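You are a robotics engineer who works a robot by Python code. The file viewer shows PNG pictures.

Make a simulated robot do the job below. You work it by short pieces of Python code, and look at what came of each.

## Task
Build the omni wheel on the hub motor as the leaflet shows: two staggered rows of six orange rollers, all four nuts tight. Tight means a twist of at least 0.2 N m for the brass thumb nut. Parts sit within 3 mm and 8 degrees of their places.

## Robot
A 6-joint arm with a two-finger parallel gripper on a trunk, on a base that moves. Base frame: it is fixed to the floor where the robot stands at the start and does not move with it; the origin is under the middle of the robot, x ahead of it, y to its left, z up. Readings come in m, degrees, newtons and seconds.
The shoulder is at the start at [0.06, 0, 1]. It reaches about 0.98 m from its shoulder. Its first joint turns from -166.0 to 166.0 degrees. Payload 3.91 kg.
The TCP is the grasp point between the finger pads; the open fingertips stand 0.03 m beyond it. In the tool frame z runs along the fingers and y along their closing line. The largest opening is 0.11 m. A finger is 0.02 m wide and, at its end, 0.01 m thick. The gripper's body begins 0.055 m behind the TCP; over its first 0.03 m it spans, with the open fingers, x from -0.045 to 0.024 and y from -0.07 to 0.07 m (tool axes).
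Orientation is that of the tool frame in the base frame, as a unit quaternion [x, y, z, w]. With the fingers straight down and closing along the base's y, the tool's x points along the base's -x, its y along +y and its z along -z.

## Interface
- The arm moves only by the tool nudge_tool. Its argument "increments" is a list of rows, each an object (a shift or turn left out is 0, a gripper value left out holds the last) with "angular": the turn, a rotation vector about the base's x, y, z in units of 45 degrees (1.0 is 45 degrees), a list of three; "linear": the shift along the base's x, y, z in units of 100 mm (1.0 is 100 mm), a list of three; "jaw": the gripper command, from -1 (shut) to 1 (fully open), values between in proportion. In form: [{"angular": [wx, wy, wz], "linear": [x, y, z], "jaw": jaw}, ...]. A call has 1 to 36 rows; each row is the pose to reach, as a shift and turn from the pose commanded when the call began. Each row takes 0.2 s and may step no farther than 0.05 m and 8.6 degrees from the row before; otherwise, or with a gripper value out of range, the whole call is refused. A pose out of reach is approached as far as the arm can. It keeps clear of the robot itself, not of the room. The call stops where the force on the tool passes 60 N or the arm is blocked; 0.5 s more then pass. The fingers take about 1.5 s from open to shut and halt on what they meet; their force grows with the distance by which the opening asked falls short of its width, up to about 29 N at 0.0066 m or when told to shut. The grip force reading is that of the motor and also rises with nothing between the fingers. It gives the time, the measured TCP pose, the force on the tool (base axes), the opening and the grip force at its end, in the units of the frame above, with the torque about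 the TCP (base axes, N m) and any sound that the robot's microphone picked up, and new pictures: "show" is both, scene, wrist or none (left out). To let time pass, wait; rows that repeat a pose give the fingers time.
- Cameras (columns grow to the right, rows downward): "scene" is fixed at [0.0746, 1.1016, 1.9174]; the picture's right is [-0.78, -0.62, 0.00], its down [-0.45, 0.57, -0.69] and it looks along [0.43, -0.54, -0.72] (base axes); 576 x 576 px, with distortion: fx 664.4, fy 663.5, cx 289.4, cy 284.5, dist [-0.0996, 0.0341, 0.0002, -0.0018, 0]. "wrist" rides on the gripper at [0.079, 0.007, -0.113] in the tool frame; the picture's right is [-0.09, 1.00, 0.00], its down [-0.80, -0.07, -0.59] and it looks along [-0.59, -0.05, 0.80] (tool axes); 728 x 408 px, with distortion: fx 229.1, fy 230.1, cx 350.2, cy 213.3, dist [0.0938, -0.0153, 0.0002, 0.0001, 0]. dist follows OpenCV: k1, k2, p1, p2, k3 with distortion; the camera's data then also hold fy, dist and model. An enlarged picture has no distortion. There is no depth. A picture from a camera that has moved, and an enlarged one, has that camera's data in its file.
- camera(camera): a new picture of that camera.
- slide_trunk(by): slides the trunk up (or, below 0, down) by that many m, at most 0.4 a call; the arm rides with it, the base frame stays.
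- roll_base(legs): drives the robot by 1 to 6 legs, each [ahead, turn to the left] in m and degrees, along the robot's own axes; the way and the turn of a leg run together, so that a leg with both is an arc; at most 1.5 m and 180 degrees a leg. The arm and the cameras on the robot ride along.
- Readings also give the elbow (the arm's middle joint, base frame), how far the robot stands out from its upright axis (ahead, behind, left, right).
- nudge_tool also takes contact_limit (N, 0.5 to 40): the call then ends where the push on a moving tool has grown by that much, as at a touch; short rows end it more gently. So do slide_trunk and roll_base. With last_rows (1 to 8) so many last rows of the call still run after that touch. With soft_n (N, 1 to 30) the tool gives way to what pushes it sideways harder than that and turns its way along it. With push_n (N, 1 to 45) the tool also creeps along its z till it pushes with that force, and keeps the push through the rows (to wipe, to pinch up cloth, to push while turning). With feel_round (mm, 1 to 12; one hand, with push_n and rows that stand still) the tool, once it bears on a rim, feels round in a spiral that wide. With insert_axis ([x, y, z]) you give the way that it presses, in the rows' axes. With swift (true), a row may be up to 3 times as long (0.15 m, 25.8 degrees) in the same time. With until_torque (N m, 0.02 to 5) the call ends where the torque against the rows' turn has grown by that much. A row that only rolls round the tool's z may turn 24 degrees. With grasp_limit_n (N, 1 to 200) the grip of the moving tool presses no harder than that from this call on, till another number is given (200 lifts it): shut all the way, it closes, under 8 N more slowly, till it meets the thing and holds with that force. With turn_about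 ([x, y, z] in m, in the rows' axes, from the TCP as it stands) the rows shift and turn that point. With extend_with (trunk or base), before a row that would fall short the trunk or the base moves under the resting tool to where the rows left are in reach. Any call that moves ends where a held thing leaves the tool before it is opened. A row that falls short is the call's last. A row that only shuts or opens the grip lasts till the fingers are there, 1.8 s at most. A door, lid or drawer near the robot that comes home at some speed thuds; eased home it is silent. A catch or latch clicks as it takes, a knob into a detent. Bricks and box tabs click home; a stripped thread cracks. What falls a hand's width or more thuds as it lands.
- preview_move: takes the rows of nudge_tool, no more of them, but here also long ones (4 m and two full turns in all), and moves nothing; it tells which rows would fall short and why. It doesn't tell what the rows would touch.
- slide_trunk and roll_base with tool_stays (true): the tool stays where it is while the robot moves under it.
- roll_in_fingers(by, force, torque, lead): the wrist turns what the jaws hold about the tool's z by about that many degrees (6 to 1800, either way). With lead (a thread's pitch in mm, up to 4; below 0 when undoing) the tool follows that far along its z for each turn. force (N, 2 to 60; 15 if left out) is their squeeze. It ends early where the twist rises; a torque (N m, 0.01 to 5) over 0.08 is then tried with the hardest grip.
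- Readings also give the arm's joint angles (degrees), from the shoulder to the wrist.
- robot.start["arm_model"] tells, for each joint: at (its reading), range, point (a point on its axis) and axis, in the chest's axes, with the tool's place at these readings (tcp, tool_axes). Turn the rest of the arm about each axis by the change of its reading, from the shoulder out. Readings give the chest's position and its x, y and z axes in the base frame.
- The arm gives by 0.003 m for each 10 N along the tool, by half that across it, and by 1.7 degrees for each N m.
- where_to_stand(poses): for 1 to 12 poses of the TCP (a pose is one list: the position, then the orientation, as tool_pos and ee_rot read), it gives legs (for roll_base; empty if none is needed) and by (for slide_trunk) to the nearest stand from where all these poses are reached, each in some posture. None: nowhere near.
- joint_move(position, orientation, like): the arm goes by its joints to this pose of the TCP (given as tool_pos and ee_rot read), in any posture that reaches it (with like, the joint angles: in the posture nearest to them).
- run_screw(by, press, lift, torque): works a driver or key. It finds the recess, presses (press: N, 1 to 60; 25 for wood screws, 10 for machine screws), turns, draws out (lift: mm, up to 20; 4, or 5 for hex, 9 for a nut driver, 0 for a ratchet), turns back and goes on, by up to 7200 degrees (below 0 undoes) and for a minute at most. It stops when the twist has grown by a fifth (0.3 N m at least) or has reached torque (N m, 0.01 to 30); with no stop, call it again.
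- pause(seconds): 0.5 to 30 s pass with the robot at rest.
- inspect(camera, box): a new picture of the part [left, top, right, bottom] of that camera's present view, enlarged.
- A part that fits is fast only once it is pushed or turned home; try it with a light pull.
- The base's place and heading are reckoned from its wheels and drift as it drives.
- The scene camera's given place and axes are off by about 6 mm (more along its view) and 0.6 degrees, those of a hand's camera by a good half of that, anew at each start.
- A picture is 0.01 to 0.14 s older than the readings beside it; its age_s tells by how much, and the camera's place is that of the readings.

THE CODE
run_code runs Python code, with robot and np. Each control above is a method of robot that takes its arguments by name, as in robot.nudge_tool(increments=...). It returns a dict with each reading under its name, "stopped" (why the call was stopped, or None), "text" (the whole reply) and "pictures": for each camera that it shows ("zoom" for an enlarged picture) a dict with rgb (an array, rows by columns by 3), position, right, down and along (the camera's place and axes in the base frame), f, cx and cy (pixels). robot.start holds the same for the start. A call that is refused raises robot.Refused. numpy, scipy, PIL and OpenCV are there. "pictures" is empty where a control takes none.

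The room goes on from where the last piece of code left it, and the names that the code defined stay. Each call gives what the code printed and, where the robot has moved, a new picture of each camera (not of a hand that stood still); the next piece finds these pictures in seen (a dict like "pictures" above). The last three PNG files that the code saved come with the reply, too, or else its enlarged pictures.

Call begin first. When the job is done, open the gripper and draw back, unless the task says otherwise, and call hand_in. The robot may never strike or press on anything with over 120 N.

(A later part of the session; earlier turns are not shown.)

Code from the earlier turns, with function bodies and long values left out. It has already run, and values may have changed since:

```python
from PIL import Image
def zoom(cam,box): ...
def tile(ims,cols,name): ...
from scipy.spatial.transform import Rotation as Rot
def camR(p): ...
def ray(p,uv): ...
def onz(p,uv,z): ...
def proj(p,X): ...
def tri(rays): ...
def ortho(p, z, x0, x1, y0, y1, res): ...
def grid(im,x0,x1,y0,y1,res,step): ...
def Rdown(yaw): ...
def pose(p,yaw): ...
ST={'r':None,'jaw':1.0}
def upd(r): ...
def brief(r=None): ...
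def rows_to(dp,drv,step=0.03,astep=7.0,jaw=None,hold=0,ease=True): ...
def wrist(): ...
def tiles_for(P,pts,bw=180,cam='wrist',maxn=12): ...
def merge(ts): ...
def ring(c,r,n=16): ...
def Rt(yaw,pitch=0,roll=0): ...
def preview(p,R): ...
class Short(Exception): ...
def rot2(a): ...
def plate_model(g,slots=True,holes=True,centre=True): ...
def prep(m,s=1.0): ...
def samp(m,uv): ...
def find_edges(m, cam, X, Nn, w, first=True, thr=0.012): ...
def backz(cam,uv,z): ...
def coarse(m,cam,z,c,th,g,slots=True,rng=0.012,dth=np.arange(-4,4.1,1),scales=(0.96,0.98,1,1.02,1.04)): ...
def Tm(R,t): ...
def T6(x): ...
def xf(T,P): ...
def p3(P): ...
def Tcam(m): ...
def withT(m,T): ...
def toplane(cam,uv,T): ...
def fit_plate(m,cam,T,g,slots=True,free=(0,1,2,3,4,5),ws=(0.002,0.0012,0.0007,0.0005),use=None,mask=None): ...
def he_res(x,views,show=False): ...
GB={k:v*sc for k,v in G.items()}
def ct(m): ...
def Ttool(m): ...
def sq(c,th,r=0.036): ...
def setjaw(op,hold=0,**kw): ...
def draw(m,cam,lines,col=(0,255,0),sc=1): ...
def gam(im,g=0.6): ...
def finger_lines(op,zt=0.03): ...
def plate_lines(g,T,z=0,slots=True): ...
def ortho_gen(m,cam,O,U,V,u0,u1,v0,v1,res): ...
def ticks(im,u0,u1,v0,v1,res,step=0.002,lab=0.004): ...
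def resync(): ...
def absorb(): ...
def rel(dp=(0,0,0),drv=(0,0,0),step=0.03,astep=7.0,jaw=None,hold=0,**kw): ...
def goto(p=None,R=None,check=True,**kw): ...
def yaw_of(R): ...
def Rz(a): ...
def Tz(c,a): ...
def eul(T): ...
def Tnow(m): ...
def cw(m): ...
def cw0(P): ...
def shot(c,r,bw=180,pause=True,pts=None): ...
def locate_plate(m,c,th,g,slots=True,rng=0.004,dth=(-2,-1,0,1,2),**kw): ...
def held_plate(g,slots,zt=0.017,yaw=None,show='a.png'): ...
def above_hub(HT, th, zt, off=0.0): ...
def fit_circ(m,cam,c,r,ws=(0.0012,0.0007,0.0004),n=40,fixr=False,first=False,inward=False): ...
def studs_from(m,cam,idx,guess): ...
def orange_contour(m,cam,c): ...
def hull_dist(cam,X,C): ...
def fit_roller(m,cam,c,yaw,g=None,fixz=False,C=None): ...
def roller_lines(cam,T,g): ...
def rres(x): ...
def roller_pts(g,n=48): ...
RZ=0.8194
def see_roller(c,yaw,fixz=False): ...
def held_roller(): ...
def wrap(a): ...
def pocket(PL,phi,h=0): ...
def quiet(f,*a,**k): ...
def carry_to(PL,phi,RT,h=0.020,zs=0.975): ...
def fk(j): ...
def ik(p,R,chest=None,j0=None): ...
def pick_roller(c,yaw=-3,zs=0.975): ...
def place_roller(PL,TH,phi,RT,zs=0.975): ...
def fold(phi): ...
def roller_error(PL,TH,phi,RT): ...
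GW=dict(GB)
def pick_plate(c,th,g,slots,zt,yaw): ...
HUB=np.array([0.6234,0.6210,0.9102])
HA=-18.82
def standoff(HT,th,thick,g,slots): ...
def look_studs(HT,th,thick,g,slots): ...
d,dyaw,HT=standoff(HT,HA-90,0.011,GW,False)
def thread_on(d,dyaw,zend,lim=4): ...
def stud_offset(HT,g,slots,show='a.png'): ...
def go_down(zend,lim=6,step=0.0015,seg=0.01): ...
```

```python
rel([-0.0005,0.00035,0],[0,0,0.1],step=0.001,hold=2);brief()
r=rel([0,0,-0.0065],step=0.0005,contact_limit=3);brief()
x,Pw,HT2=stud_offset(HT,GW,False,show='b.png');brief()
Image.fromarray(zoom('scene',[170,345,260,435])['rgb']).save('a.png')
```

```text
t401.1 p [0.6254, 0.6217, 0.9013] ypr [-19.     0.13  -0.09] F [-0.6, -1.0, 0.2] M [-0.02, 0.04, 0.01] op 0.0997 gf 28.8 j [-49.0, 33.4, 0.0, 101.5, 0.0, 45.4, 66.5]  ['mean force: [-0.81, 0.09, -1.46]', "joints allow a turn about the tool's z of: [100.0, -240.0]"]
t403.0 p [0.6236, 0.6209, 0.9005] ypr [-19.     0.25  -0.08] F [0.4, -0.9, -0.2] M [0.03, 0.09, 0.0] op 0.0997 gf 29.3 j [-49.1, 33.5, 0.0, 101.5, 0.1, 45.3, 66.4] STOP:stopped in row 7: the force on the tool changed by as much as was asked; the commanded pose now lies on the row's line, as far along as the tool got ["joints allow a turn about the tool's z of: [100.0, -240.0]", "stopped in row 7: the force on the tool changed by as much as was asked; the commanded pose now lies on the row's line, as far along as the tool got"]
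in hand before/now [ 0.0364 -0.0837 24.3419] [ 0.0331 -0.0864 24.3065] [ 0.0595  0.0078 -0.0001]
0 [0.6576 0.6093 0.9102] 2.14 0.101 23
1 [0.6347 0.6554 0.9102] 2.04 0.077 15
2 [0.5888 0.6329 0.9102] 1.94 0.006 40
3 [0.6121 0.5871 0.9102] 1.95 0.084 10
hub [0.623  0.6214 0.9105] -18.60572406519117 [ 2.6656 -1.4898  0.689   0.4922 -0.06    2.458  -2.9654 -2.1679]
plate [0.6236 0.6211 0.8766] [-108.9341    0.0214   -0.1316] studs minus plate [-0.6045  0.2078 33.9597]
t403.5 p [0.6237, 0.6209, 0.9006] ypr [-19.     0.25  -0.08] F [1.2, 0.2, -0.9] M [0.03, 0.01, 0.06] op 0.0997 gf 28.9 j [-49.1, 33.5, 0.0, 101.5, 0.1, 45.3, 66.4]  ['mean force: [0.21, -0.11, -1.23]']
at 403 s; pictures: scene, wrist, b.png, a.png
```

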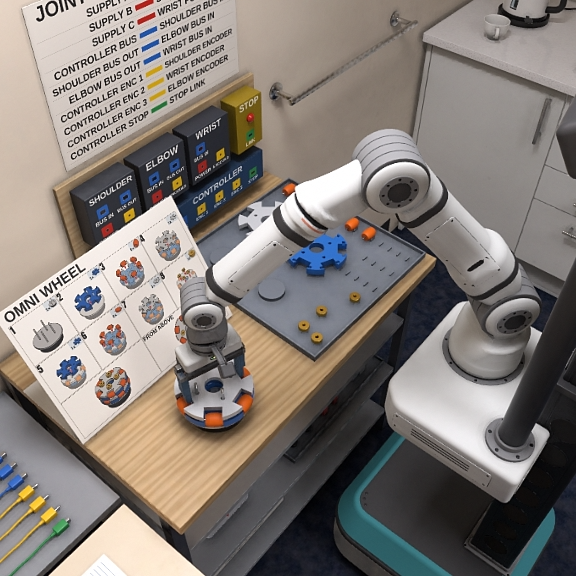

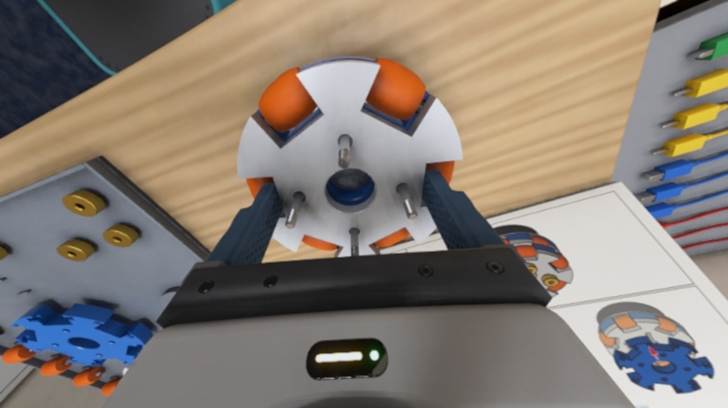

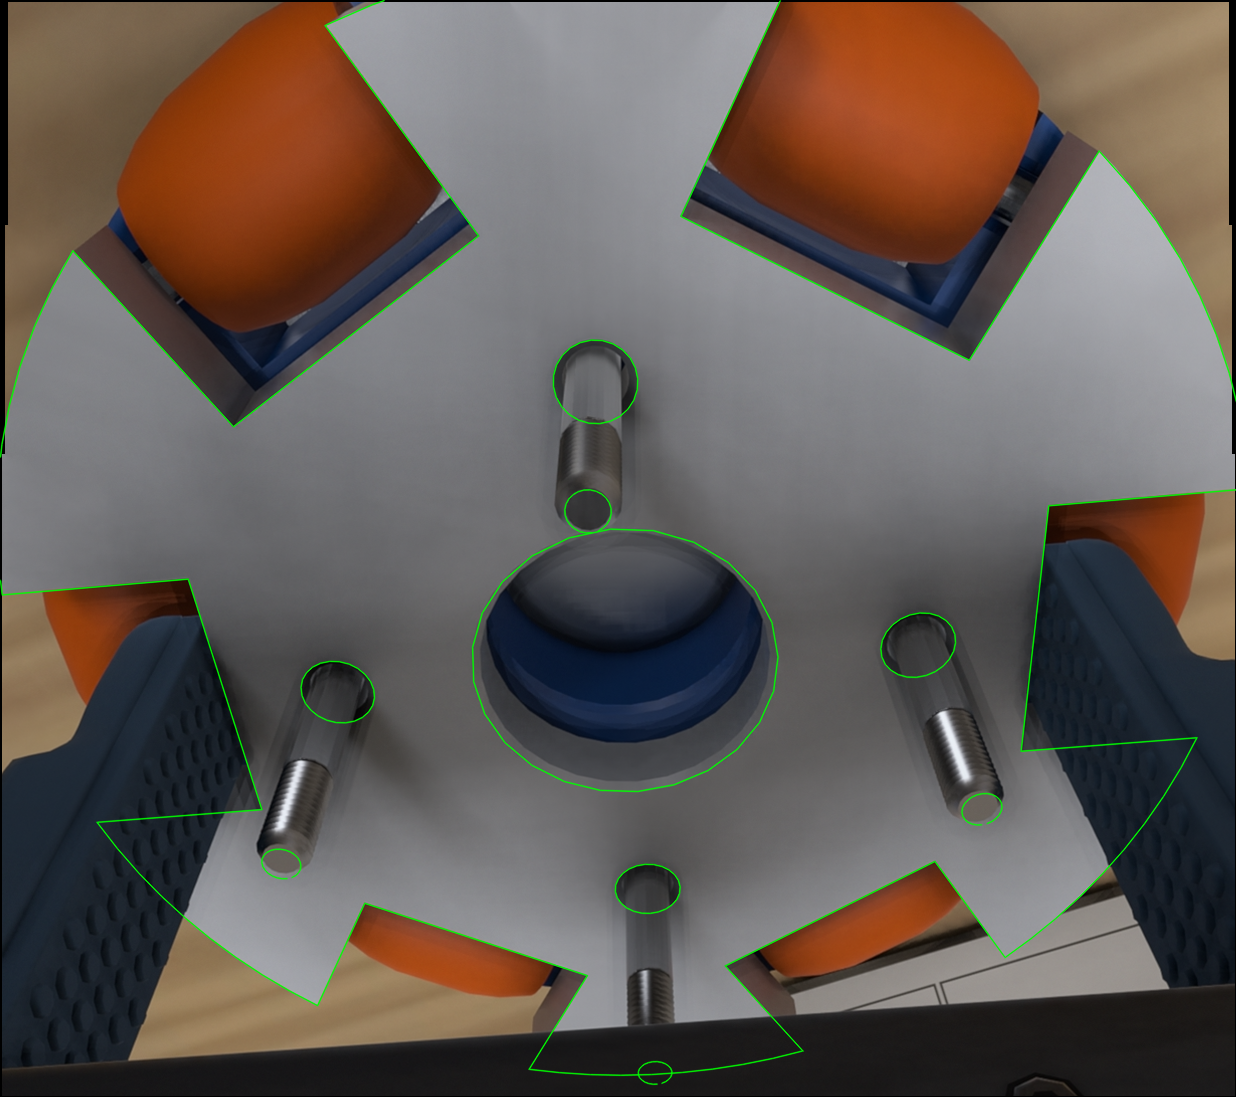

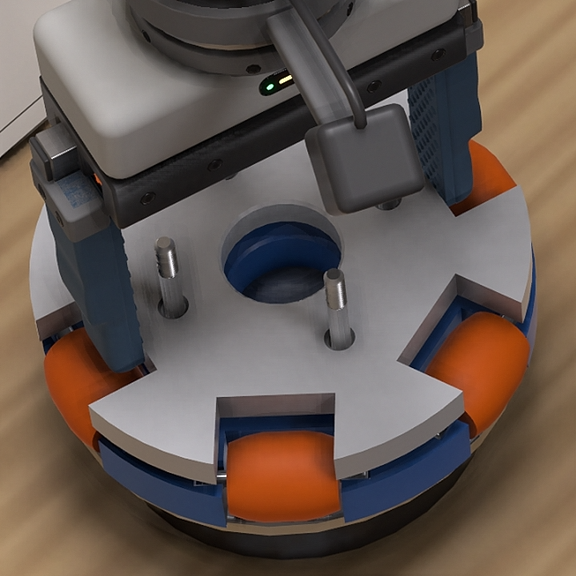

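```python
rel([-0.0003,0.0,0.0],[0,0,0.1],step=0.001,hold=2);brief()
r=rel([0,0,-0.0018],step=0.0004,contact_limit=4,hold=2);brief()
x,Pw,HT2=stud_offset(HT,GW,False,show='b.png');brief()
```

```text
t404.1 p [0.6237, 0.621, 0.9006] ypr [-19.     0.25  -0.08] F [0.2, -1.5, -1.5] M [0.04, 0.04, 0.01] op 0.0997 gf 29.2 j [-49.1, 33.5, 0.0, 101.5, 0.1, 45.3, 66.5]  ['mean force: [-0.26, -0.23, -0.83]', "joints allow a turn about the tool's z of: [100.0, -240.0]"]
t405.7 p [0.625, 0.6222, 0.8989] ypr [-19.     0.13  -0.09] F [0.7, -0.4, -1.9] M [0.02, -0.02, 0.02] op 0.0997 gf 29.2 j [-49.1, 33.6, 0.0, 101.7, 0.0, 44.9, 66.6]  ['mean force: [0.23, -0.38, -2.04]', "joints allow a turn about the tool's z of: [100.0, -240.0]"]
in hand before/now [ 0.0364 -0.0837 24.3419] [ 0.0412 -0.0791 24.2981] [0.0507 0.0078 0.0002]
0 [0.6584 0.6099 0.9102] 1.87 0.053 22
1 [0.6353 0.6557 0.9102] 1.97 0.013 40
2 [0.5898 0.6333 0.9102] 1.95 0.01 40
3 [0.6122 0.5877 0.9102] 1.97 0.02 38
hub [0.6239 0.6217 0.9102] -18.805099292004005 [-0.425  -2.4704  0.893   0.9076 -0.0502 -0.0263 -0.4856  1.2551]
plate [0.6242 0.6214 0.8746] [-108.9836   -0.0227   -0.1754] studs minus plate [-0.3426  0.304  35.6338]
t406.2 p [0.625, 0.6222, 0.899] ypr [-19.     0.13  -0.09] F [-0.4, -0.7, -1.7] M [0.02, 0.01, 0.0] op 0.0997 gf 29.3 j [-49.1, 33.6, 0.0, 101.7, 0.0, 44.9, 66.6]  ['mean force: [0.21, 0.0, -1.79]']
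at 406 s; pictures: scene, wrist, b.png
```

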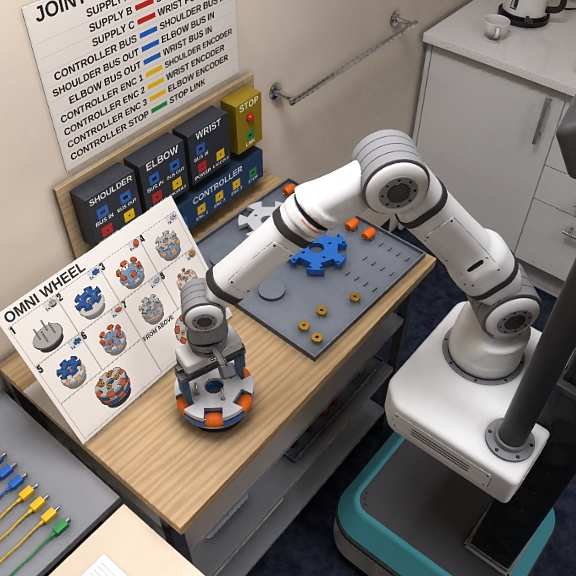

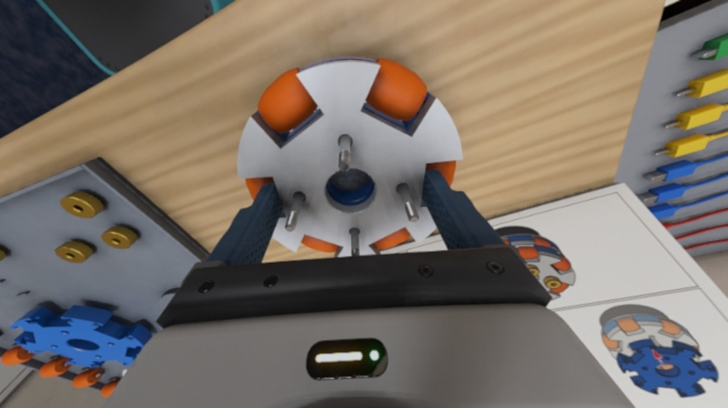

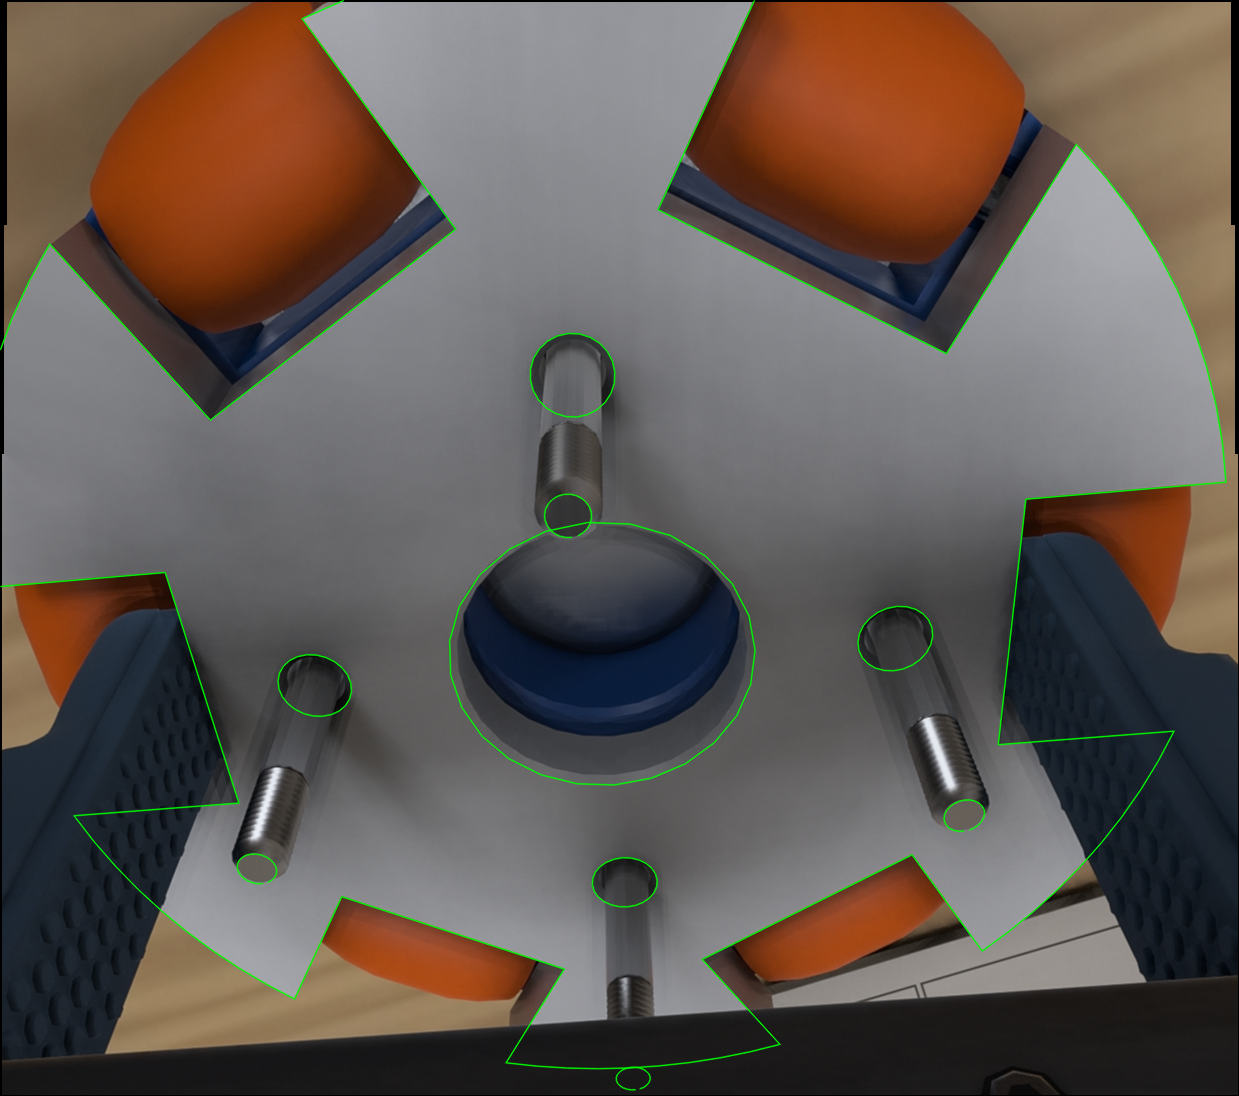

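```python
setjaw(0.105,2);brief()
rel([0,0,0.015],step=0.004);rel([0,0,0.035],step=0.01);resync() if False else None
PW1=np.array([0.6236,0.6211,0.8703])
m=shot(PW1,0.08,bw=150);T,Tt=locate_plate(m,PW1,HA-90,GW,False)
cam=cw(m);x=studs_from(m,cam,[0,1,2,3],sq([T[0,3],T[1,3],T[2,3]+0.040],np.radians(HA)))
print('stud tips over plate',x[:3]-T[:3,3])
Image.fromarray(draw(m,cam,plate_lines(GW,T,slots=False))).save('a.png')
Image.fromarray(zoom('scene',[170,345,260,435])['rgb']).save('b.png')
```

```text
t407.2 p [0.6243, 0.6217, 0.8993] ypr [-19.     0.13  -0.09] F [-0.4, 0.1, -0.5] M [-0.01, -0.01, 0.02] op 0.1048 gf 0.0 j [-49.1, 33.6, 0.0, 101.6, 0.0, 45.0, 66.6]  ['mean force: [0.16, 0.13, -0.35]', "joints allow a turn about the tool's z of: [100.0, -240.0]"]
plate world [0.6234 0.6209 0.8705] [-109.0139    0.1224   -0.0312] n 413 med 0.034 in tool mm [-0.0887  0.3229 79.094 ]
0 [0.6571 0.6096 0.9105] 1.97 0.024 36
1 [0.6348 0.6552 0.9105] 2.0 0.026 40
2 [0.5891 0.6328 0.9105] 1.97 0.026 38
3 [0.6115 0.5871 0.9105] 1.98 0.023 38
hub [0.6232 0.6212 0.9104] -18.856977642476338 [ 0.0122  0.203  -0.0406  0.0059 -0.0983 -0.0346  0.1436 -0.1488]
stud tips over plate [-0.0002  0.0003  0.0398]
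at 410 s; pictures: scene, wrist, a.png, b.png
```

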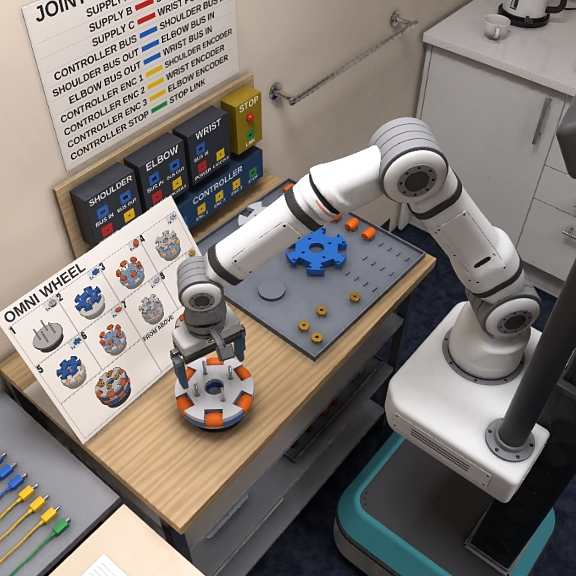

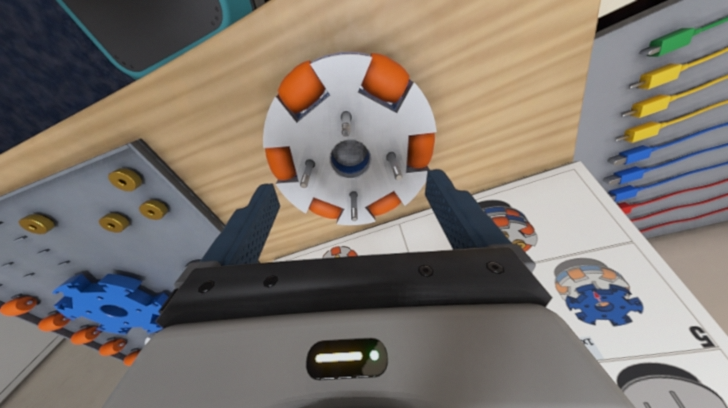

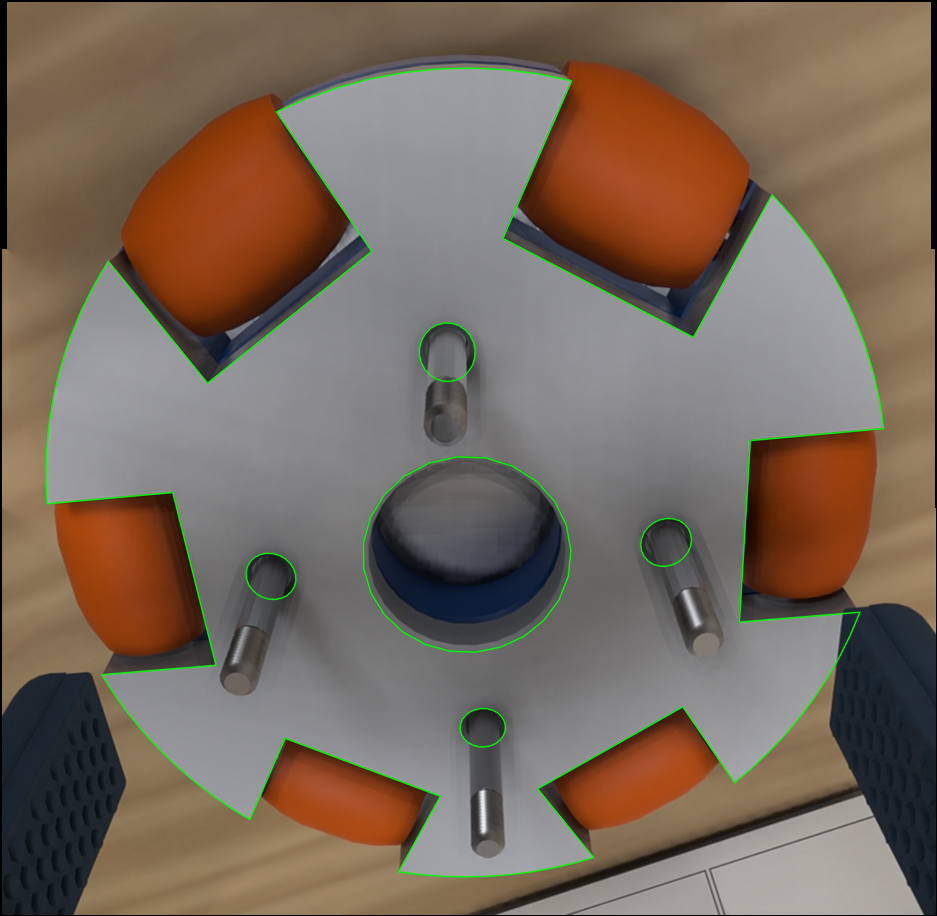

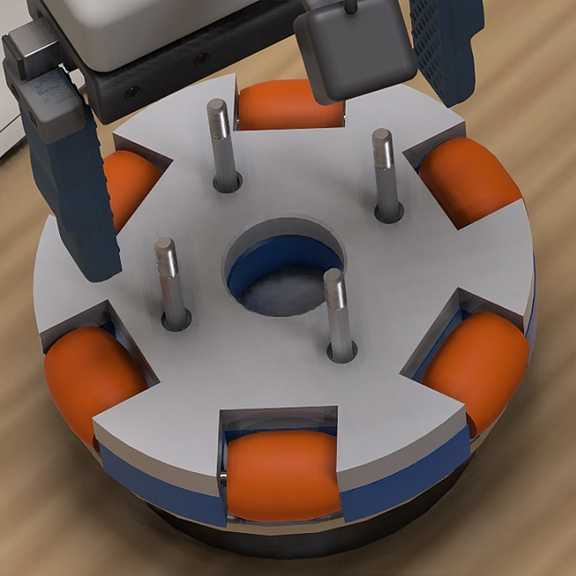

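```python
goto([ST['cp'][0],ST['cp'][1],0.985]);goto([0.68,0.30,0.985],Rt(30),step=0.04,jaw=1);goto([0.725,0.159,0.95],Rt(65.1),step=0.03)
m,T,Tt=pick_plate([0.7250,0.1585,0.8327],-24.9,GB,True,0.017,65.1)
```

```text
plate world [0.7256 0.1592 0.8326] [-24.9327   0.0484  -0.1454] n 501 med 0.035 in tool mm [-1.0976 -0.2561 42.1036]
plate world [0.7256 0.1601 0.832 ] [-24.9596   0.0382   0.041 ] n 492 med 0.036 in tool mm [-0.2166 -0.2989 31.3617]
plate world [0.7256 0.1588 0.8322] [-24.9602   0.0095  -0.1419] n 458 med 0.039 in tool mm [-0.0832  0.3885 16.6889]
t423.2 p [0.7266, 0.1588, 0.8479] ypr [65.25  0.19 -0.12] F [0.3, 0.3, 1.2] M [-0.07, -0.04, -0.01] op 0.1 gf 29.0 j [6.3, 31.8, 0.0, 116.4, -0.3, 31.9, -72.7]  ['mean force: [-0.12, -0.43, 0.85]', "joints allow a turn about the tool's z of: [240.0, -100.0]"]
t424.7 p [0.7265, 0.1593, 0.8607] ypr [65.35  0.19 -0.12] F [-0.6, 0.2, -2.1] M [-0.01, 0.01, -0.01] op 0.1 gf 28.4 j [6.3, 30.4, 0.0, 116.2, -0.3, 33.5, -72.7]  ["joints allow a turn about the tool's z of: [240.0, -100.0]"]
t426.1 p [0.7271, 0.1589, 0.8918] ypr [65.25  0.13 -0.22] F [-0.1, -0.4, -3.1] M [0.0, 0.02, -0.01] op 0.1 gf 28.8 j [6.3, 27.1, 0.0, 115.6, -0.2, 37.4, -72.8]  ["joints allow a turn about the tool's z of: [240.0, -100.0]"]
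plate world [0.7263 0.1587 0.8744] [-24.9629   0.0919  -0.0959] n 448 med 0.046 in tool mm [-0.0294 -0.0923 16.5048]
rel. rotation [-90.2124  -0.156   -0.0498]
at 427 s; pictures: scene, wrist, a.png
```

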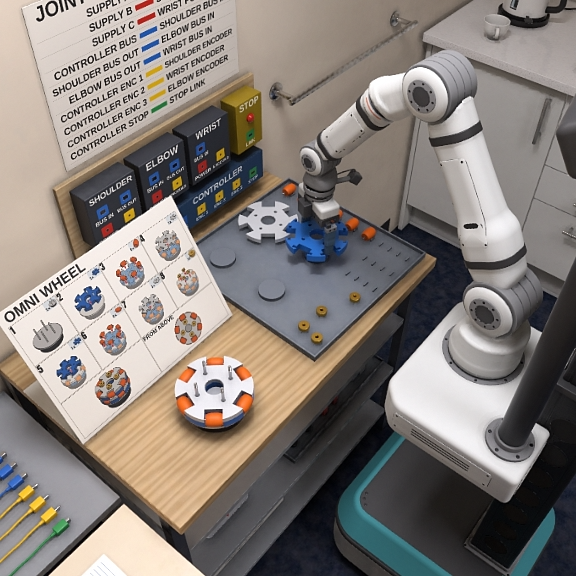

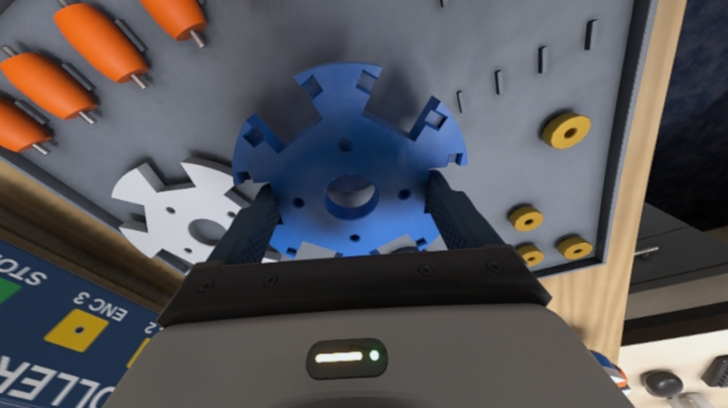

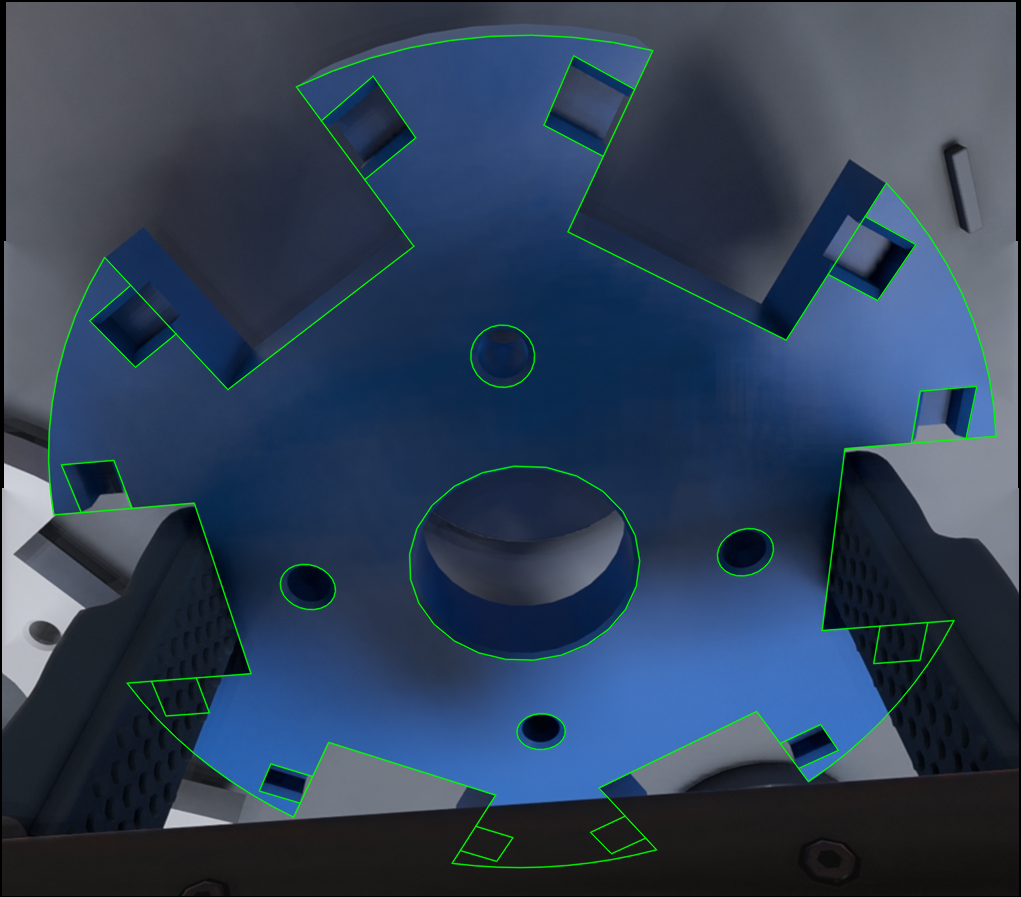

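```python
HUB=np.array([0.6236,0.6213,0.9102])
HT=Tt.copy(); d,dyaw,HT=standoff(HT,HA,0.0164,GB,True)
```

```text
t435.5 p [0.6379, 0.6659, 0.949] ypr [71.61  0.09 -0.07] F [0.3, -0.8, -3.5] M [0.01, 0.01, 0.02] op 0.1 gf 29.0 j [-51.1, 34.7, 0.0, 90.5, -0.1, 54.9, -21.8]  ["joints allow a turn about the tool's z of: [190.0, -150.0]"]
in hand before/now [-0.0294 -0.0923 16.5048] [-0.0736 -0.0895 16.5032] [0.0726 0.0006 0.0091]
0 [0.6572 0.6099 0.9102] 2.01 0.011 40
2 [0.5891 0.6331 0.9102] 2.0 0.011 40
3 [0.6115 0.5874 0.9102] 2.02 0.008 40
hub [0.6231 0.6215 0.91  ] -18.817297435468618 [-0.0093 -0.0003  0.0018 -0.0084  0.0063  0.0075]
plate [-18.6497  -0.0978   0.0922] shift [-0.0147 -0.0448 -0.0055] dyaw -0.17026185133190097
at 436 s; pictures: scene, wrist, a.png
```

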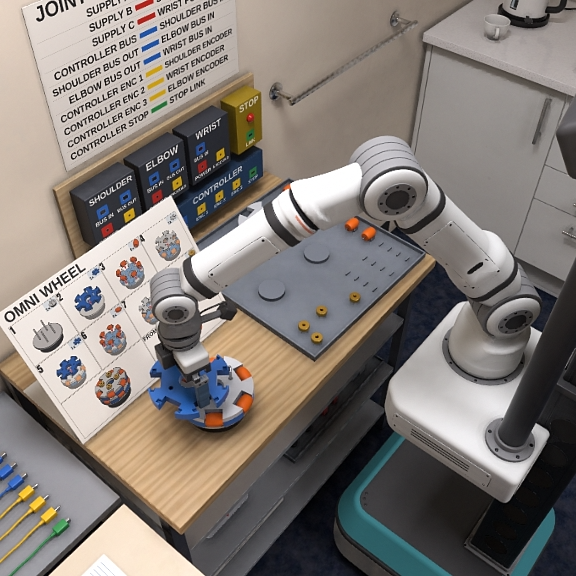

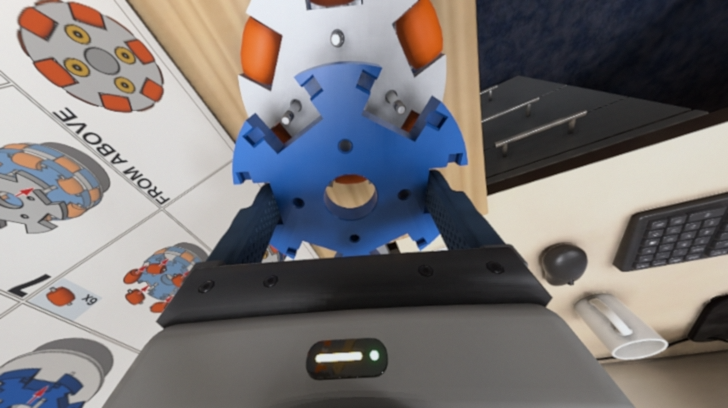

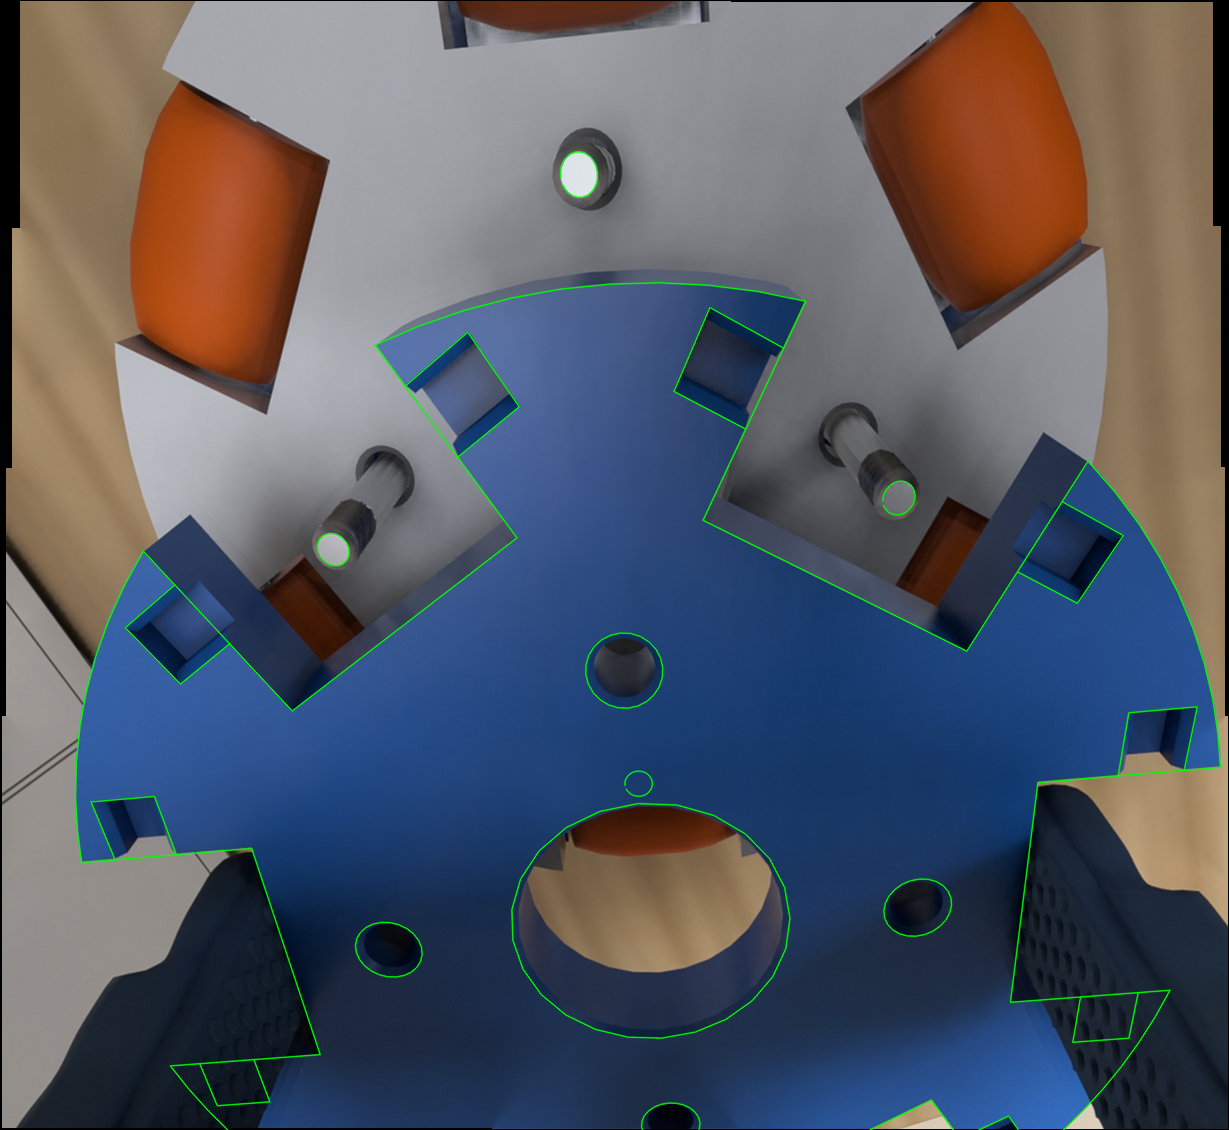

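```python
ok=thread_on(d,dyaw,0.908,lim=5);print(ok)
if ok:
    r=rel([0,0,-0.008],step=0.0007,contact_limit=5);brief()
x,Pw,HT2=stud_offset(HT,GB,True,show='b.png');brief()
Image.fromarray(zoom('scene',[170,340,260,430])['rgb']).save('a.png')
```

```text
t437.7 p [0.6251, 0.6198, 0.9479] ypr [71.61  0.09 -0.07] F [-0.4, -1.0, -2.8] M [-0.01, -0.03, 0.02] op 0.1 gf 29.0 j [-49.0, 29.3, 0.0, 100.0, -0.1, 50.8, -23.8]  ["joints allow a turn about the tool's z of: [190.0, -150.0]"]
t440.3 p [0.6227, 0.62, 0.9408] ypr [71.61  0.09 -0.07] F [-0.6, 0.4, -3.2] M [0.01, 0.0, -0.03] op 0.1 gf 29.1 j [-49.1, 29.9, 0.0, 100.4, -0.1, 49.8, -23.8]  ["joints allow a turn about the tool's z of: [190.0, -150.0]"]
t441.8 p [0.6238, 0.6199, 0.9373] ypr [71.61  0.09 -0.07] F [-0.2, -0.1, -2.7] M [-0.03, 0.02, 0.02] op 0.1 gf 28.9 j [-49.1, 30.2, 0.0, 100.6, -0.1, 49.3, -23.7]  ["joints allow a turn about the tool's z of: [190.0, -150.0]"]
t443.3 p [0.6241, 0.6211, 0.9263] ypr [71.61  0.09 -0.07] F [-0.3, 0.2, -2.8] M [0.02, 0.01, 0.03] op 0.1 gf 29.3 j [-49.1, 31.3, 0.0, 100.9, -0.1, 47.9, -23.7]  ["joints allow a turn about the tool's z of: [190.0, -150.0]"]
t444.9 p [0.6232, 0.6211, 0.9121] ypr [71.61  0.12 -0.23] F [-0.3, -0.9, -2.3] M [0.0, 0.0, -0.02] op 0.1 gf 29.0 j [-49.1, 32.3, 0.0, 101.4, -0.1, 46.3, -23.7]  ["joints allow a turn about the tool's z of: [190.0, -150.0]"]
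t446.2 p [0.6235, 0.6222, 0.9076] ypr [71.61  0.09 -0.07] F [0.7, -0.7, -2.7] M [-0.02, 0.04, 0.0] op 0.1 gf 29.4 j [-49.1, 32.8, 0.0, 101.6, -0.1, 45.8, -23.7]  ["joints allow a turn about the tool's z of: [190.0, -150.0]"]
True
t449.0 p [0.6233, 0.621, 0.9035] ypr [71.61  0.12 -0.23] F [0.4, 0.2, -2.3] M [0.0, 0.02, -0.01] op 0.1 gf 29.2 j [-49.1, 33.2, 0.0, 101.7, -0.1, 45.3, -23.8] STOP:stopped in row 12: the force on the tool changed by as much as was asked; the commanded pose now lies on the row's line, as far along as the tool got ["joints allow a turn about the tool's z of: [190.0, -150.0]", "stopped in row 12: the force on the tool changed by as much as was asked; the commanded pose now lies on the row's line, as far along as the tool got"]
in hand before/now [-0.0736 -0.0895 16.5032] [-0.0918 -0.0837 16.5659] [-0.1022  0.0114  0.01  ]
0 [0.6576 0.6095 0.9102] 2.02 0.015 40
1 [0.6348 0.6547 0.9102] 2.19 0.059 22
2 [0.5892 0.6328 0.9102] 2.01 0.014 39
3 [0.6118 0.587  0.9102] 1.97 0.013 32
hub [0.6233 0.621  0.9102] -18.811901993760678 [ 0.701  -0.8306  0.1612  2.5487 -1.086  -1.0557  0.2235 -0.2664]
plate [0.6232 0.6207 0.8869] [-18.6347   0.0212  -0.1104] studs minus plate [ 0.1811  0.285  23.3121]
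t449.5 p [0.6233, 0.621, 0.9035] ypr [71.61  0.12 -0.23] F [0.1, -0.3, -2.1] M [-0.02, 0.02, 0.02] op 0.1 gf 29.1 j [-49.1, 33.2, 0.0, 101.7, -0.1, 45.3, -23.7]  ['mean force: [-0.01, -0.59, -1.9]']
at 449 s; pictures: scene, wrist, b.png, a.png
```

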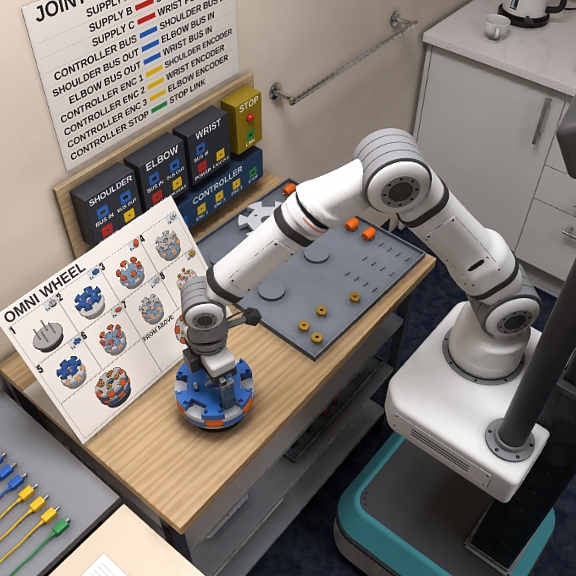

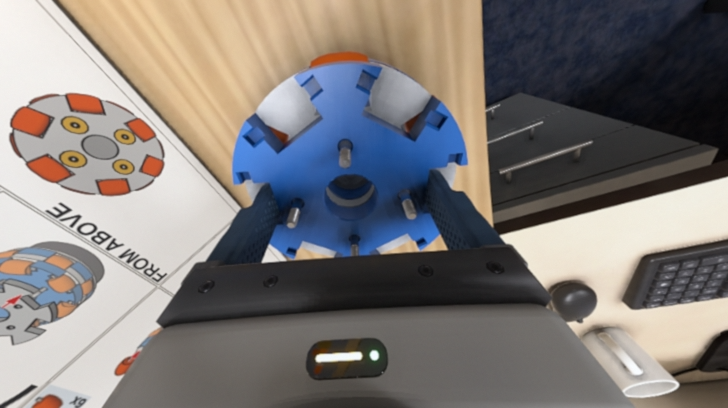

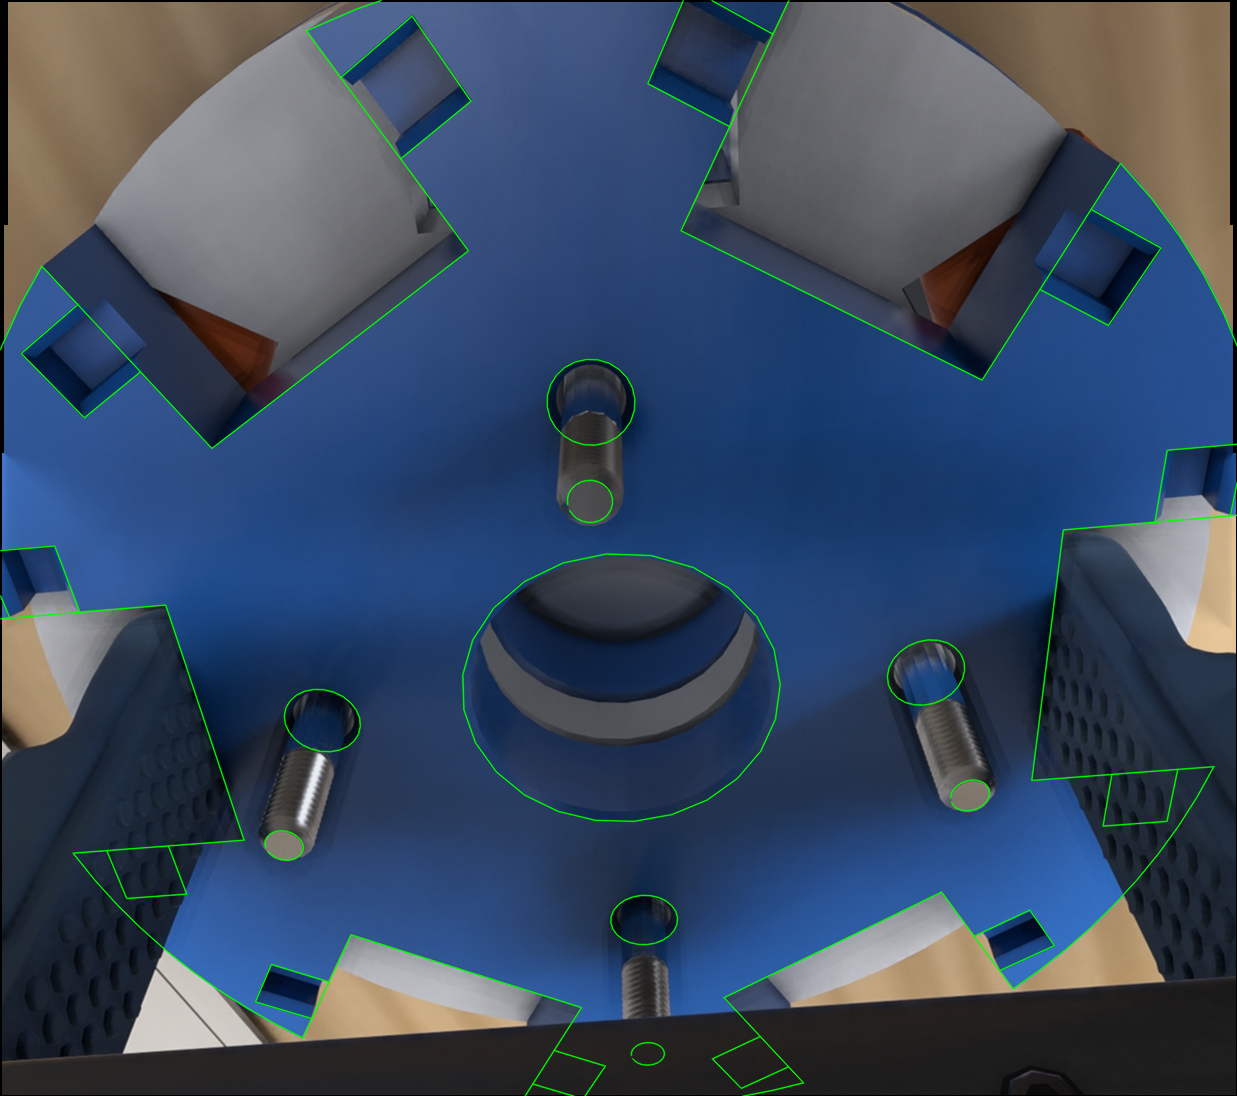

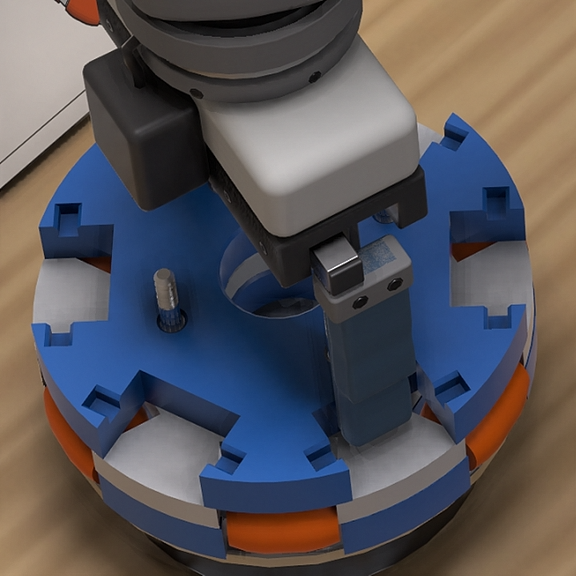

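```python
setjaw(0.108,1);rel([0,0,0.02],step=0.005);rel([0,0,0.03],step=0.015)
PL2=np.array([0.6234,0.6208,0.8867])
m=shot(PL2,0.08,bw=150);T,Tt=locate_plate(m,PL2,-18.7,GB);TH2=-18.65
def fold(phi):
    y=wrap(phi); return y if -112<=y<=165 else wrap(y+180)
COL=[[0.6103+0.05193*i,0.0306-0.00272*i,RZ] for i in range(1,7)]
ims=[]
for c,phi in ((COL[0],TH2),(COL[1],TH2+60)):
    RT=pick_roller(c);ims.append(place_roller(PL2,TH2,phi,RT))
tile(ims,2,'a.png')
```

```text
plate world [0.6227 0.6221 0.8863] [-19.1876   0.0503  -0.0142] n 497 med 0.044 in tool mm [-0.8107  0.2035 66.3669]
roller [0.6633 0.0282 0.8199] -3.02 med px 0.24 in tool [-0.32  0.38 54.4 ]
roller [0.6633 0.0284 0.8186] -2.93 med px 0.26 in tool [ 0.79 -0.22 46.54]
roller [0.6631 0.0281 0.8192] -2.86 med px 0.18 in tool [ 0.58  0.38 35.81]
roller [0.6634 0.0275 0.8192] -2.91 med px 0.19 in tool [-0.4   0.4  31.88]
roller [0.6626 0.0281 0.8709] -2.78 med px 0.73 in tool [-0.39 -0.12 32.21]
opening 0.0311 0.0314 force 13.3
RT [-0.3528 -0.1157 32.1439]
  plate [0.6236 0.6211 0.8867] [-19.16   0.05  -0.03] | roller r,a,h mm [ 0.36 -0.35 20.15] yaw 0.67
  plate [0.6233 0.621  0.8863] [-19.02  -0.01  -0.01] | roller r,a,h mm [-0.76 -0.25 12.59] yaw 0.18
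  plate [0.6234 0.6218 0.8869] [-19.2    0.07   0.07] | roller r,a,h mm [-0.11  0.72 12.3 ] yaw 0.18
  plate [0.6233 0.6211 0.8859] [-19.13   0.05   0.03] | roller r,a,h mm [ 0.28 -0.57 12.99] yaw 0.17
  plate [0.6233 0.6211 0.886 ] [-19.14   0.06   0.02] | roller r,a,h mm [ 0.27 -0.57 13.  ] yaw 0.18
  plate [0.6225 0.621  0.8868] [-19.01   0.06   0.05] | roller r,a,h mm [-0.48  0.08 12.63] yaw 0.17
  plate [0.6235 0.6215 0.8864] [-19.14  -0.     0.02] | roller r,a,h mm [0.18 0.77 4.59] yaw 0.18
  plate [0.6235 0.6216 0.8864] [-19.14  -0.01   0.05] | roller r,a,h mm [0.19 0.79 4.59] yaw 0.18
  plate [0.6234 0.6217 0.8861] [-19.14   0.03   0.04] | roller r,a,h mm [-0.13  0.15  4.96] yaw 0.18
  F [0.3, 1.1, 0.8] False
  plate [0.624  0.6212 0.8869] [-19.15   0.07   0.03] | roller r,a,h mm [-0.28 -0.39 -3.06] yaw 0.12
roller [0.7146 0.0256 0.819 ] -3.03 med px 0.21 in tool [-0.56  0.18 54.62]
roller [0.7145 0.025  0.8188] -3.11 med px 0.24 in tool [-0.02  0.43 45.72]
roller [0.7146 0.0259 0.8192] -3.07 med px 0.19 in tool [-0.01 -0.19 35.74]
roller [0.715  0.026  0.8188] -2.96 med px 0.17 in tool [ 0.29 -0.19 31.99]
roller [0.7149 0.0248 0.8718] -3.29 med px 1.12 in tool [ 0.31 -0.13 32.04]
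opening 0.0312 0.0312 force 14.1
RT [ 0.2723 -0.1339 32.1158]
  plate [0.6238 0.6216 0.8863] [-18.59   0.09  -0.06] | roller r,a,h mm [-0.58 -0.42 19.75] yaw -0.22
  plate [0.6235 0.6221 0.8875] [-18.5    0.07   0.  ] | roller r,a,h mm [ 0.09 -0.52 13.27] yaw -0.22
  plate [0.6237 0.6212 0.8866] [-18.46   0.1   -0.09] | roller r,a,h mm [ 0.33  0.42 12.96] yaw -0.22
  plate [0.6228 0.6207 0.8868] [-18.52   0.02   0.03] | roller r,a,h mm [-0.08  0.24  4.37] yaw -0.23
  F [-1.2, -0.1, 1.3] True
  plate [0.6238 0.6216 0.8865] [-18.48   0.04   0.03] | roller r,a,h mm [-0.25  0.03 -3.14] yaw -0.2
at 528 s; pictures: scene, wrist, a.png
```

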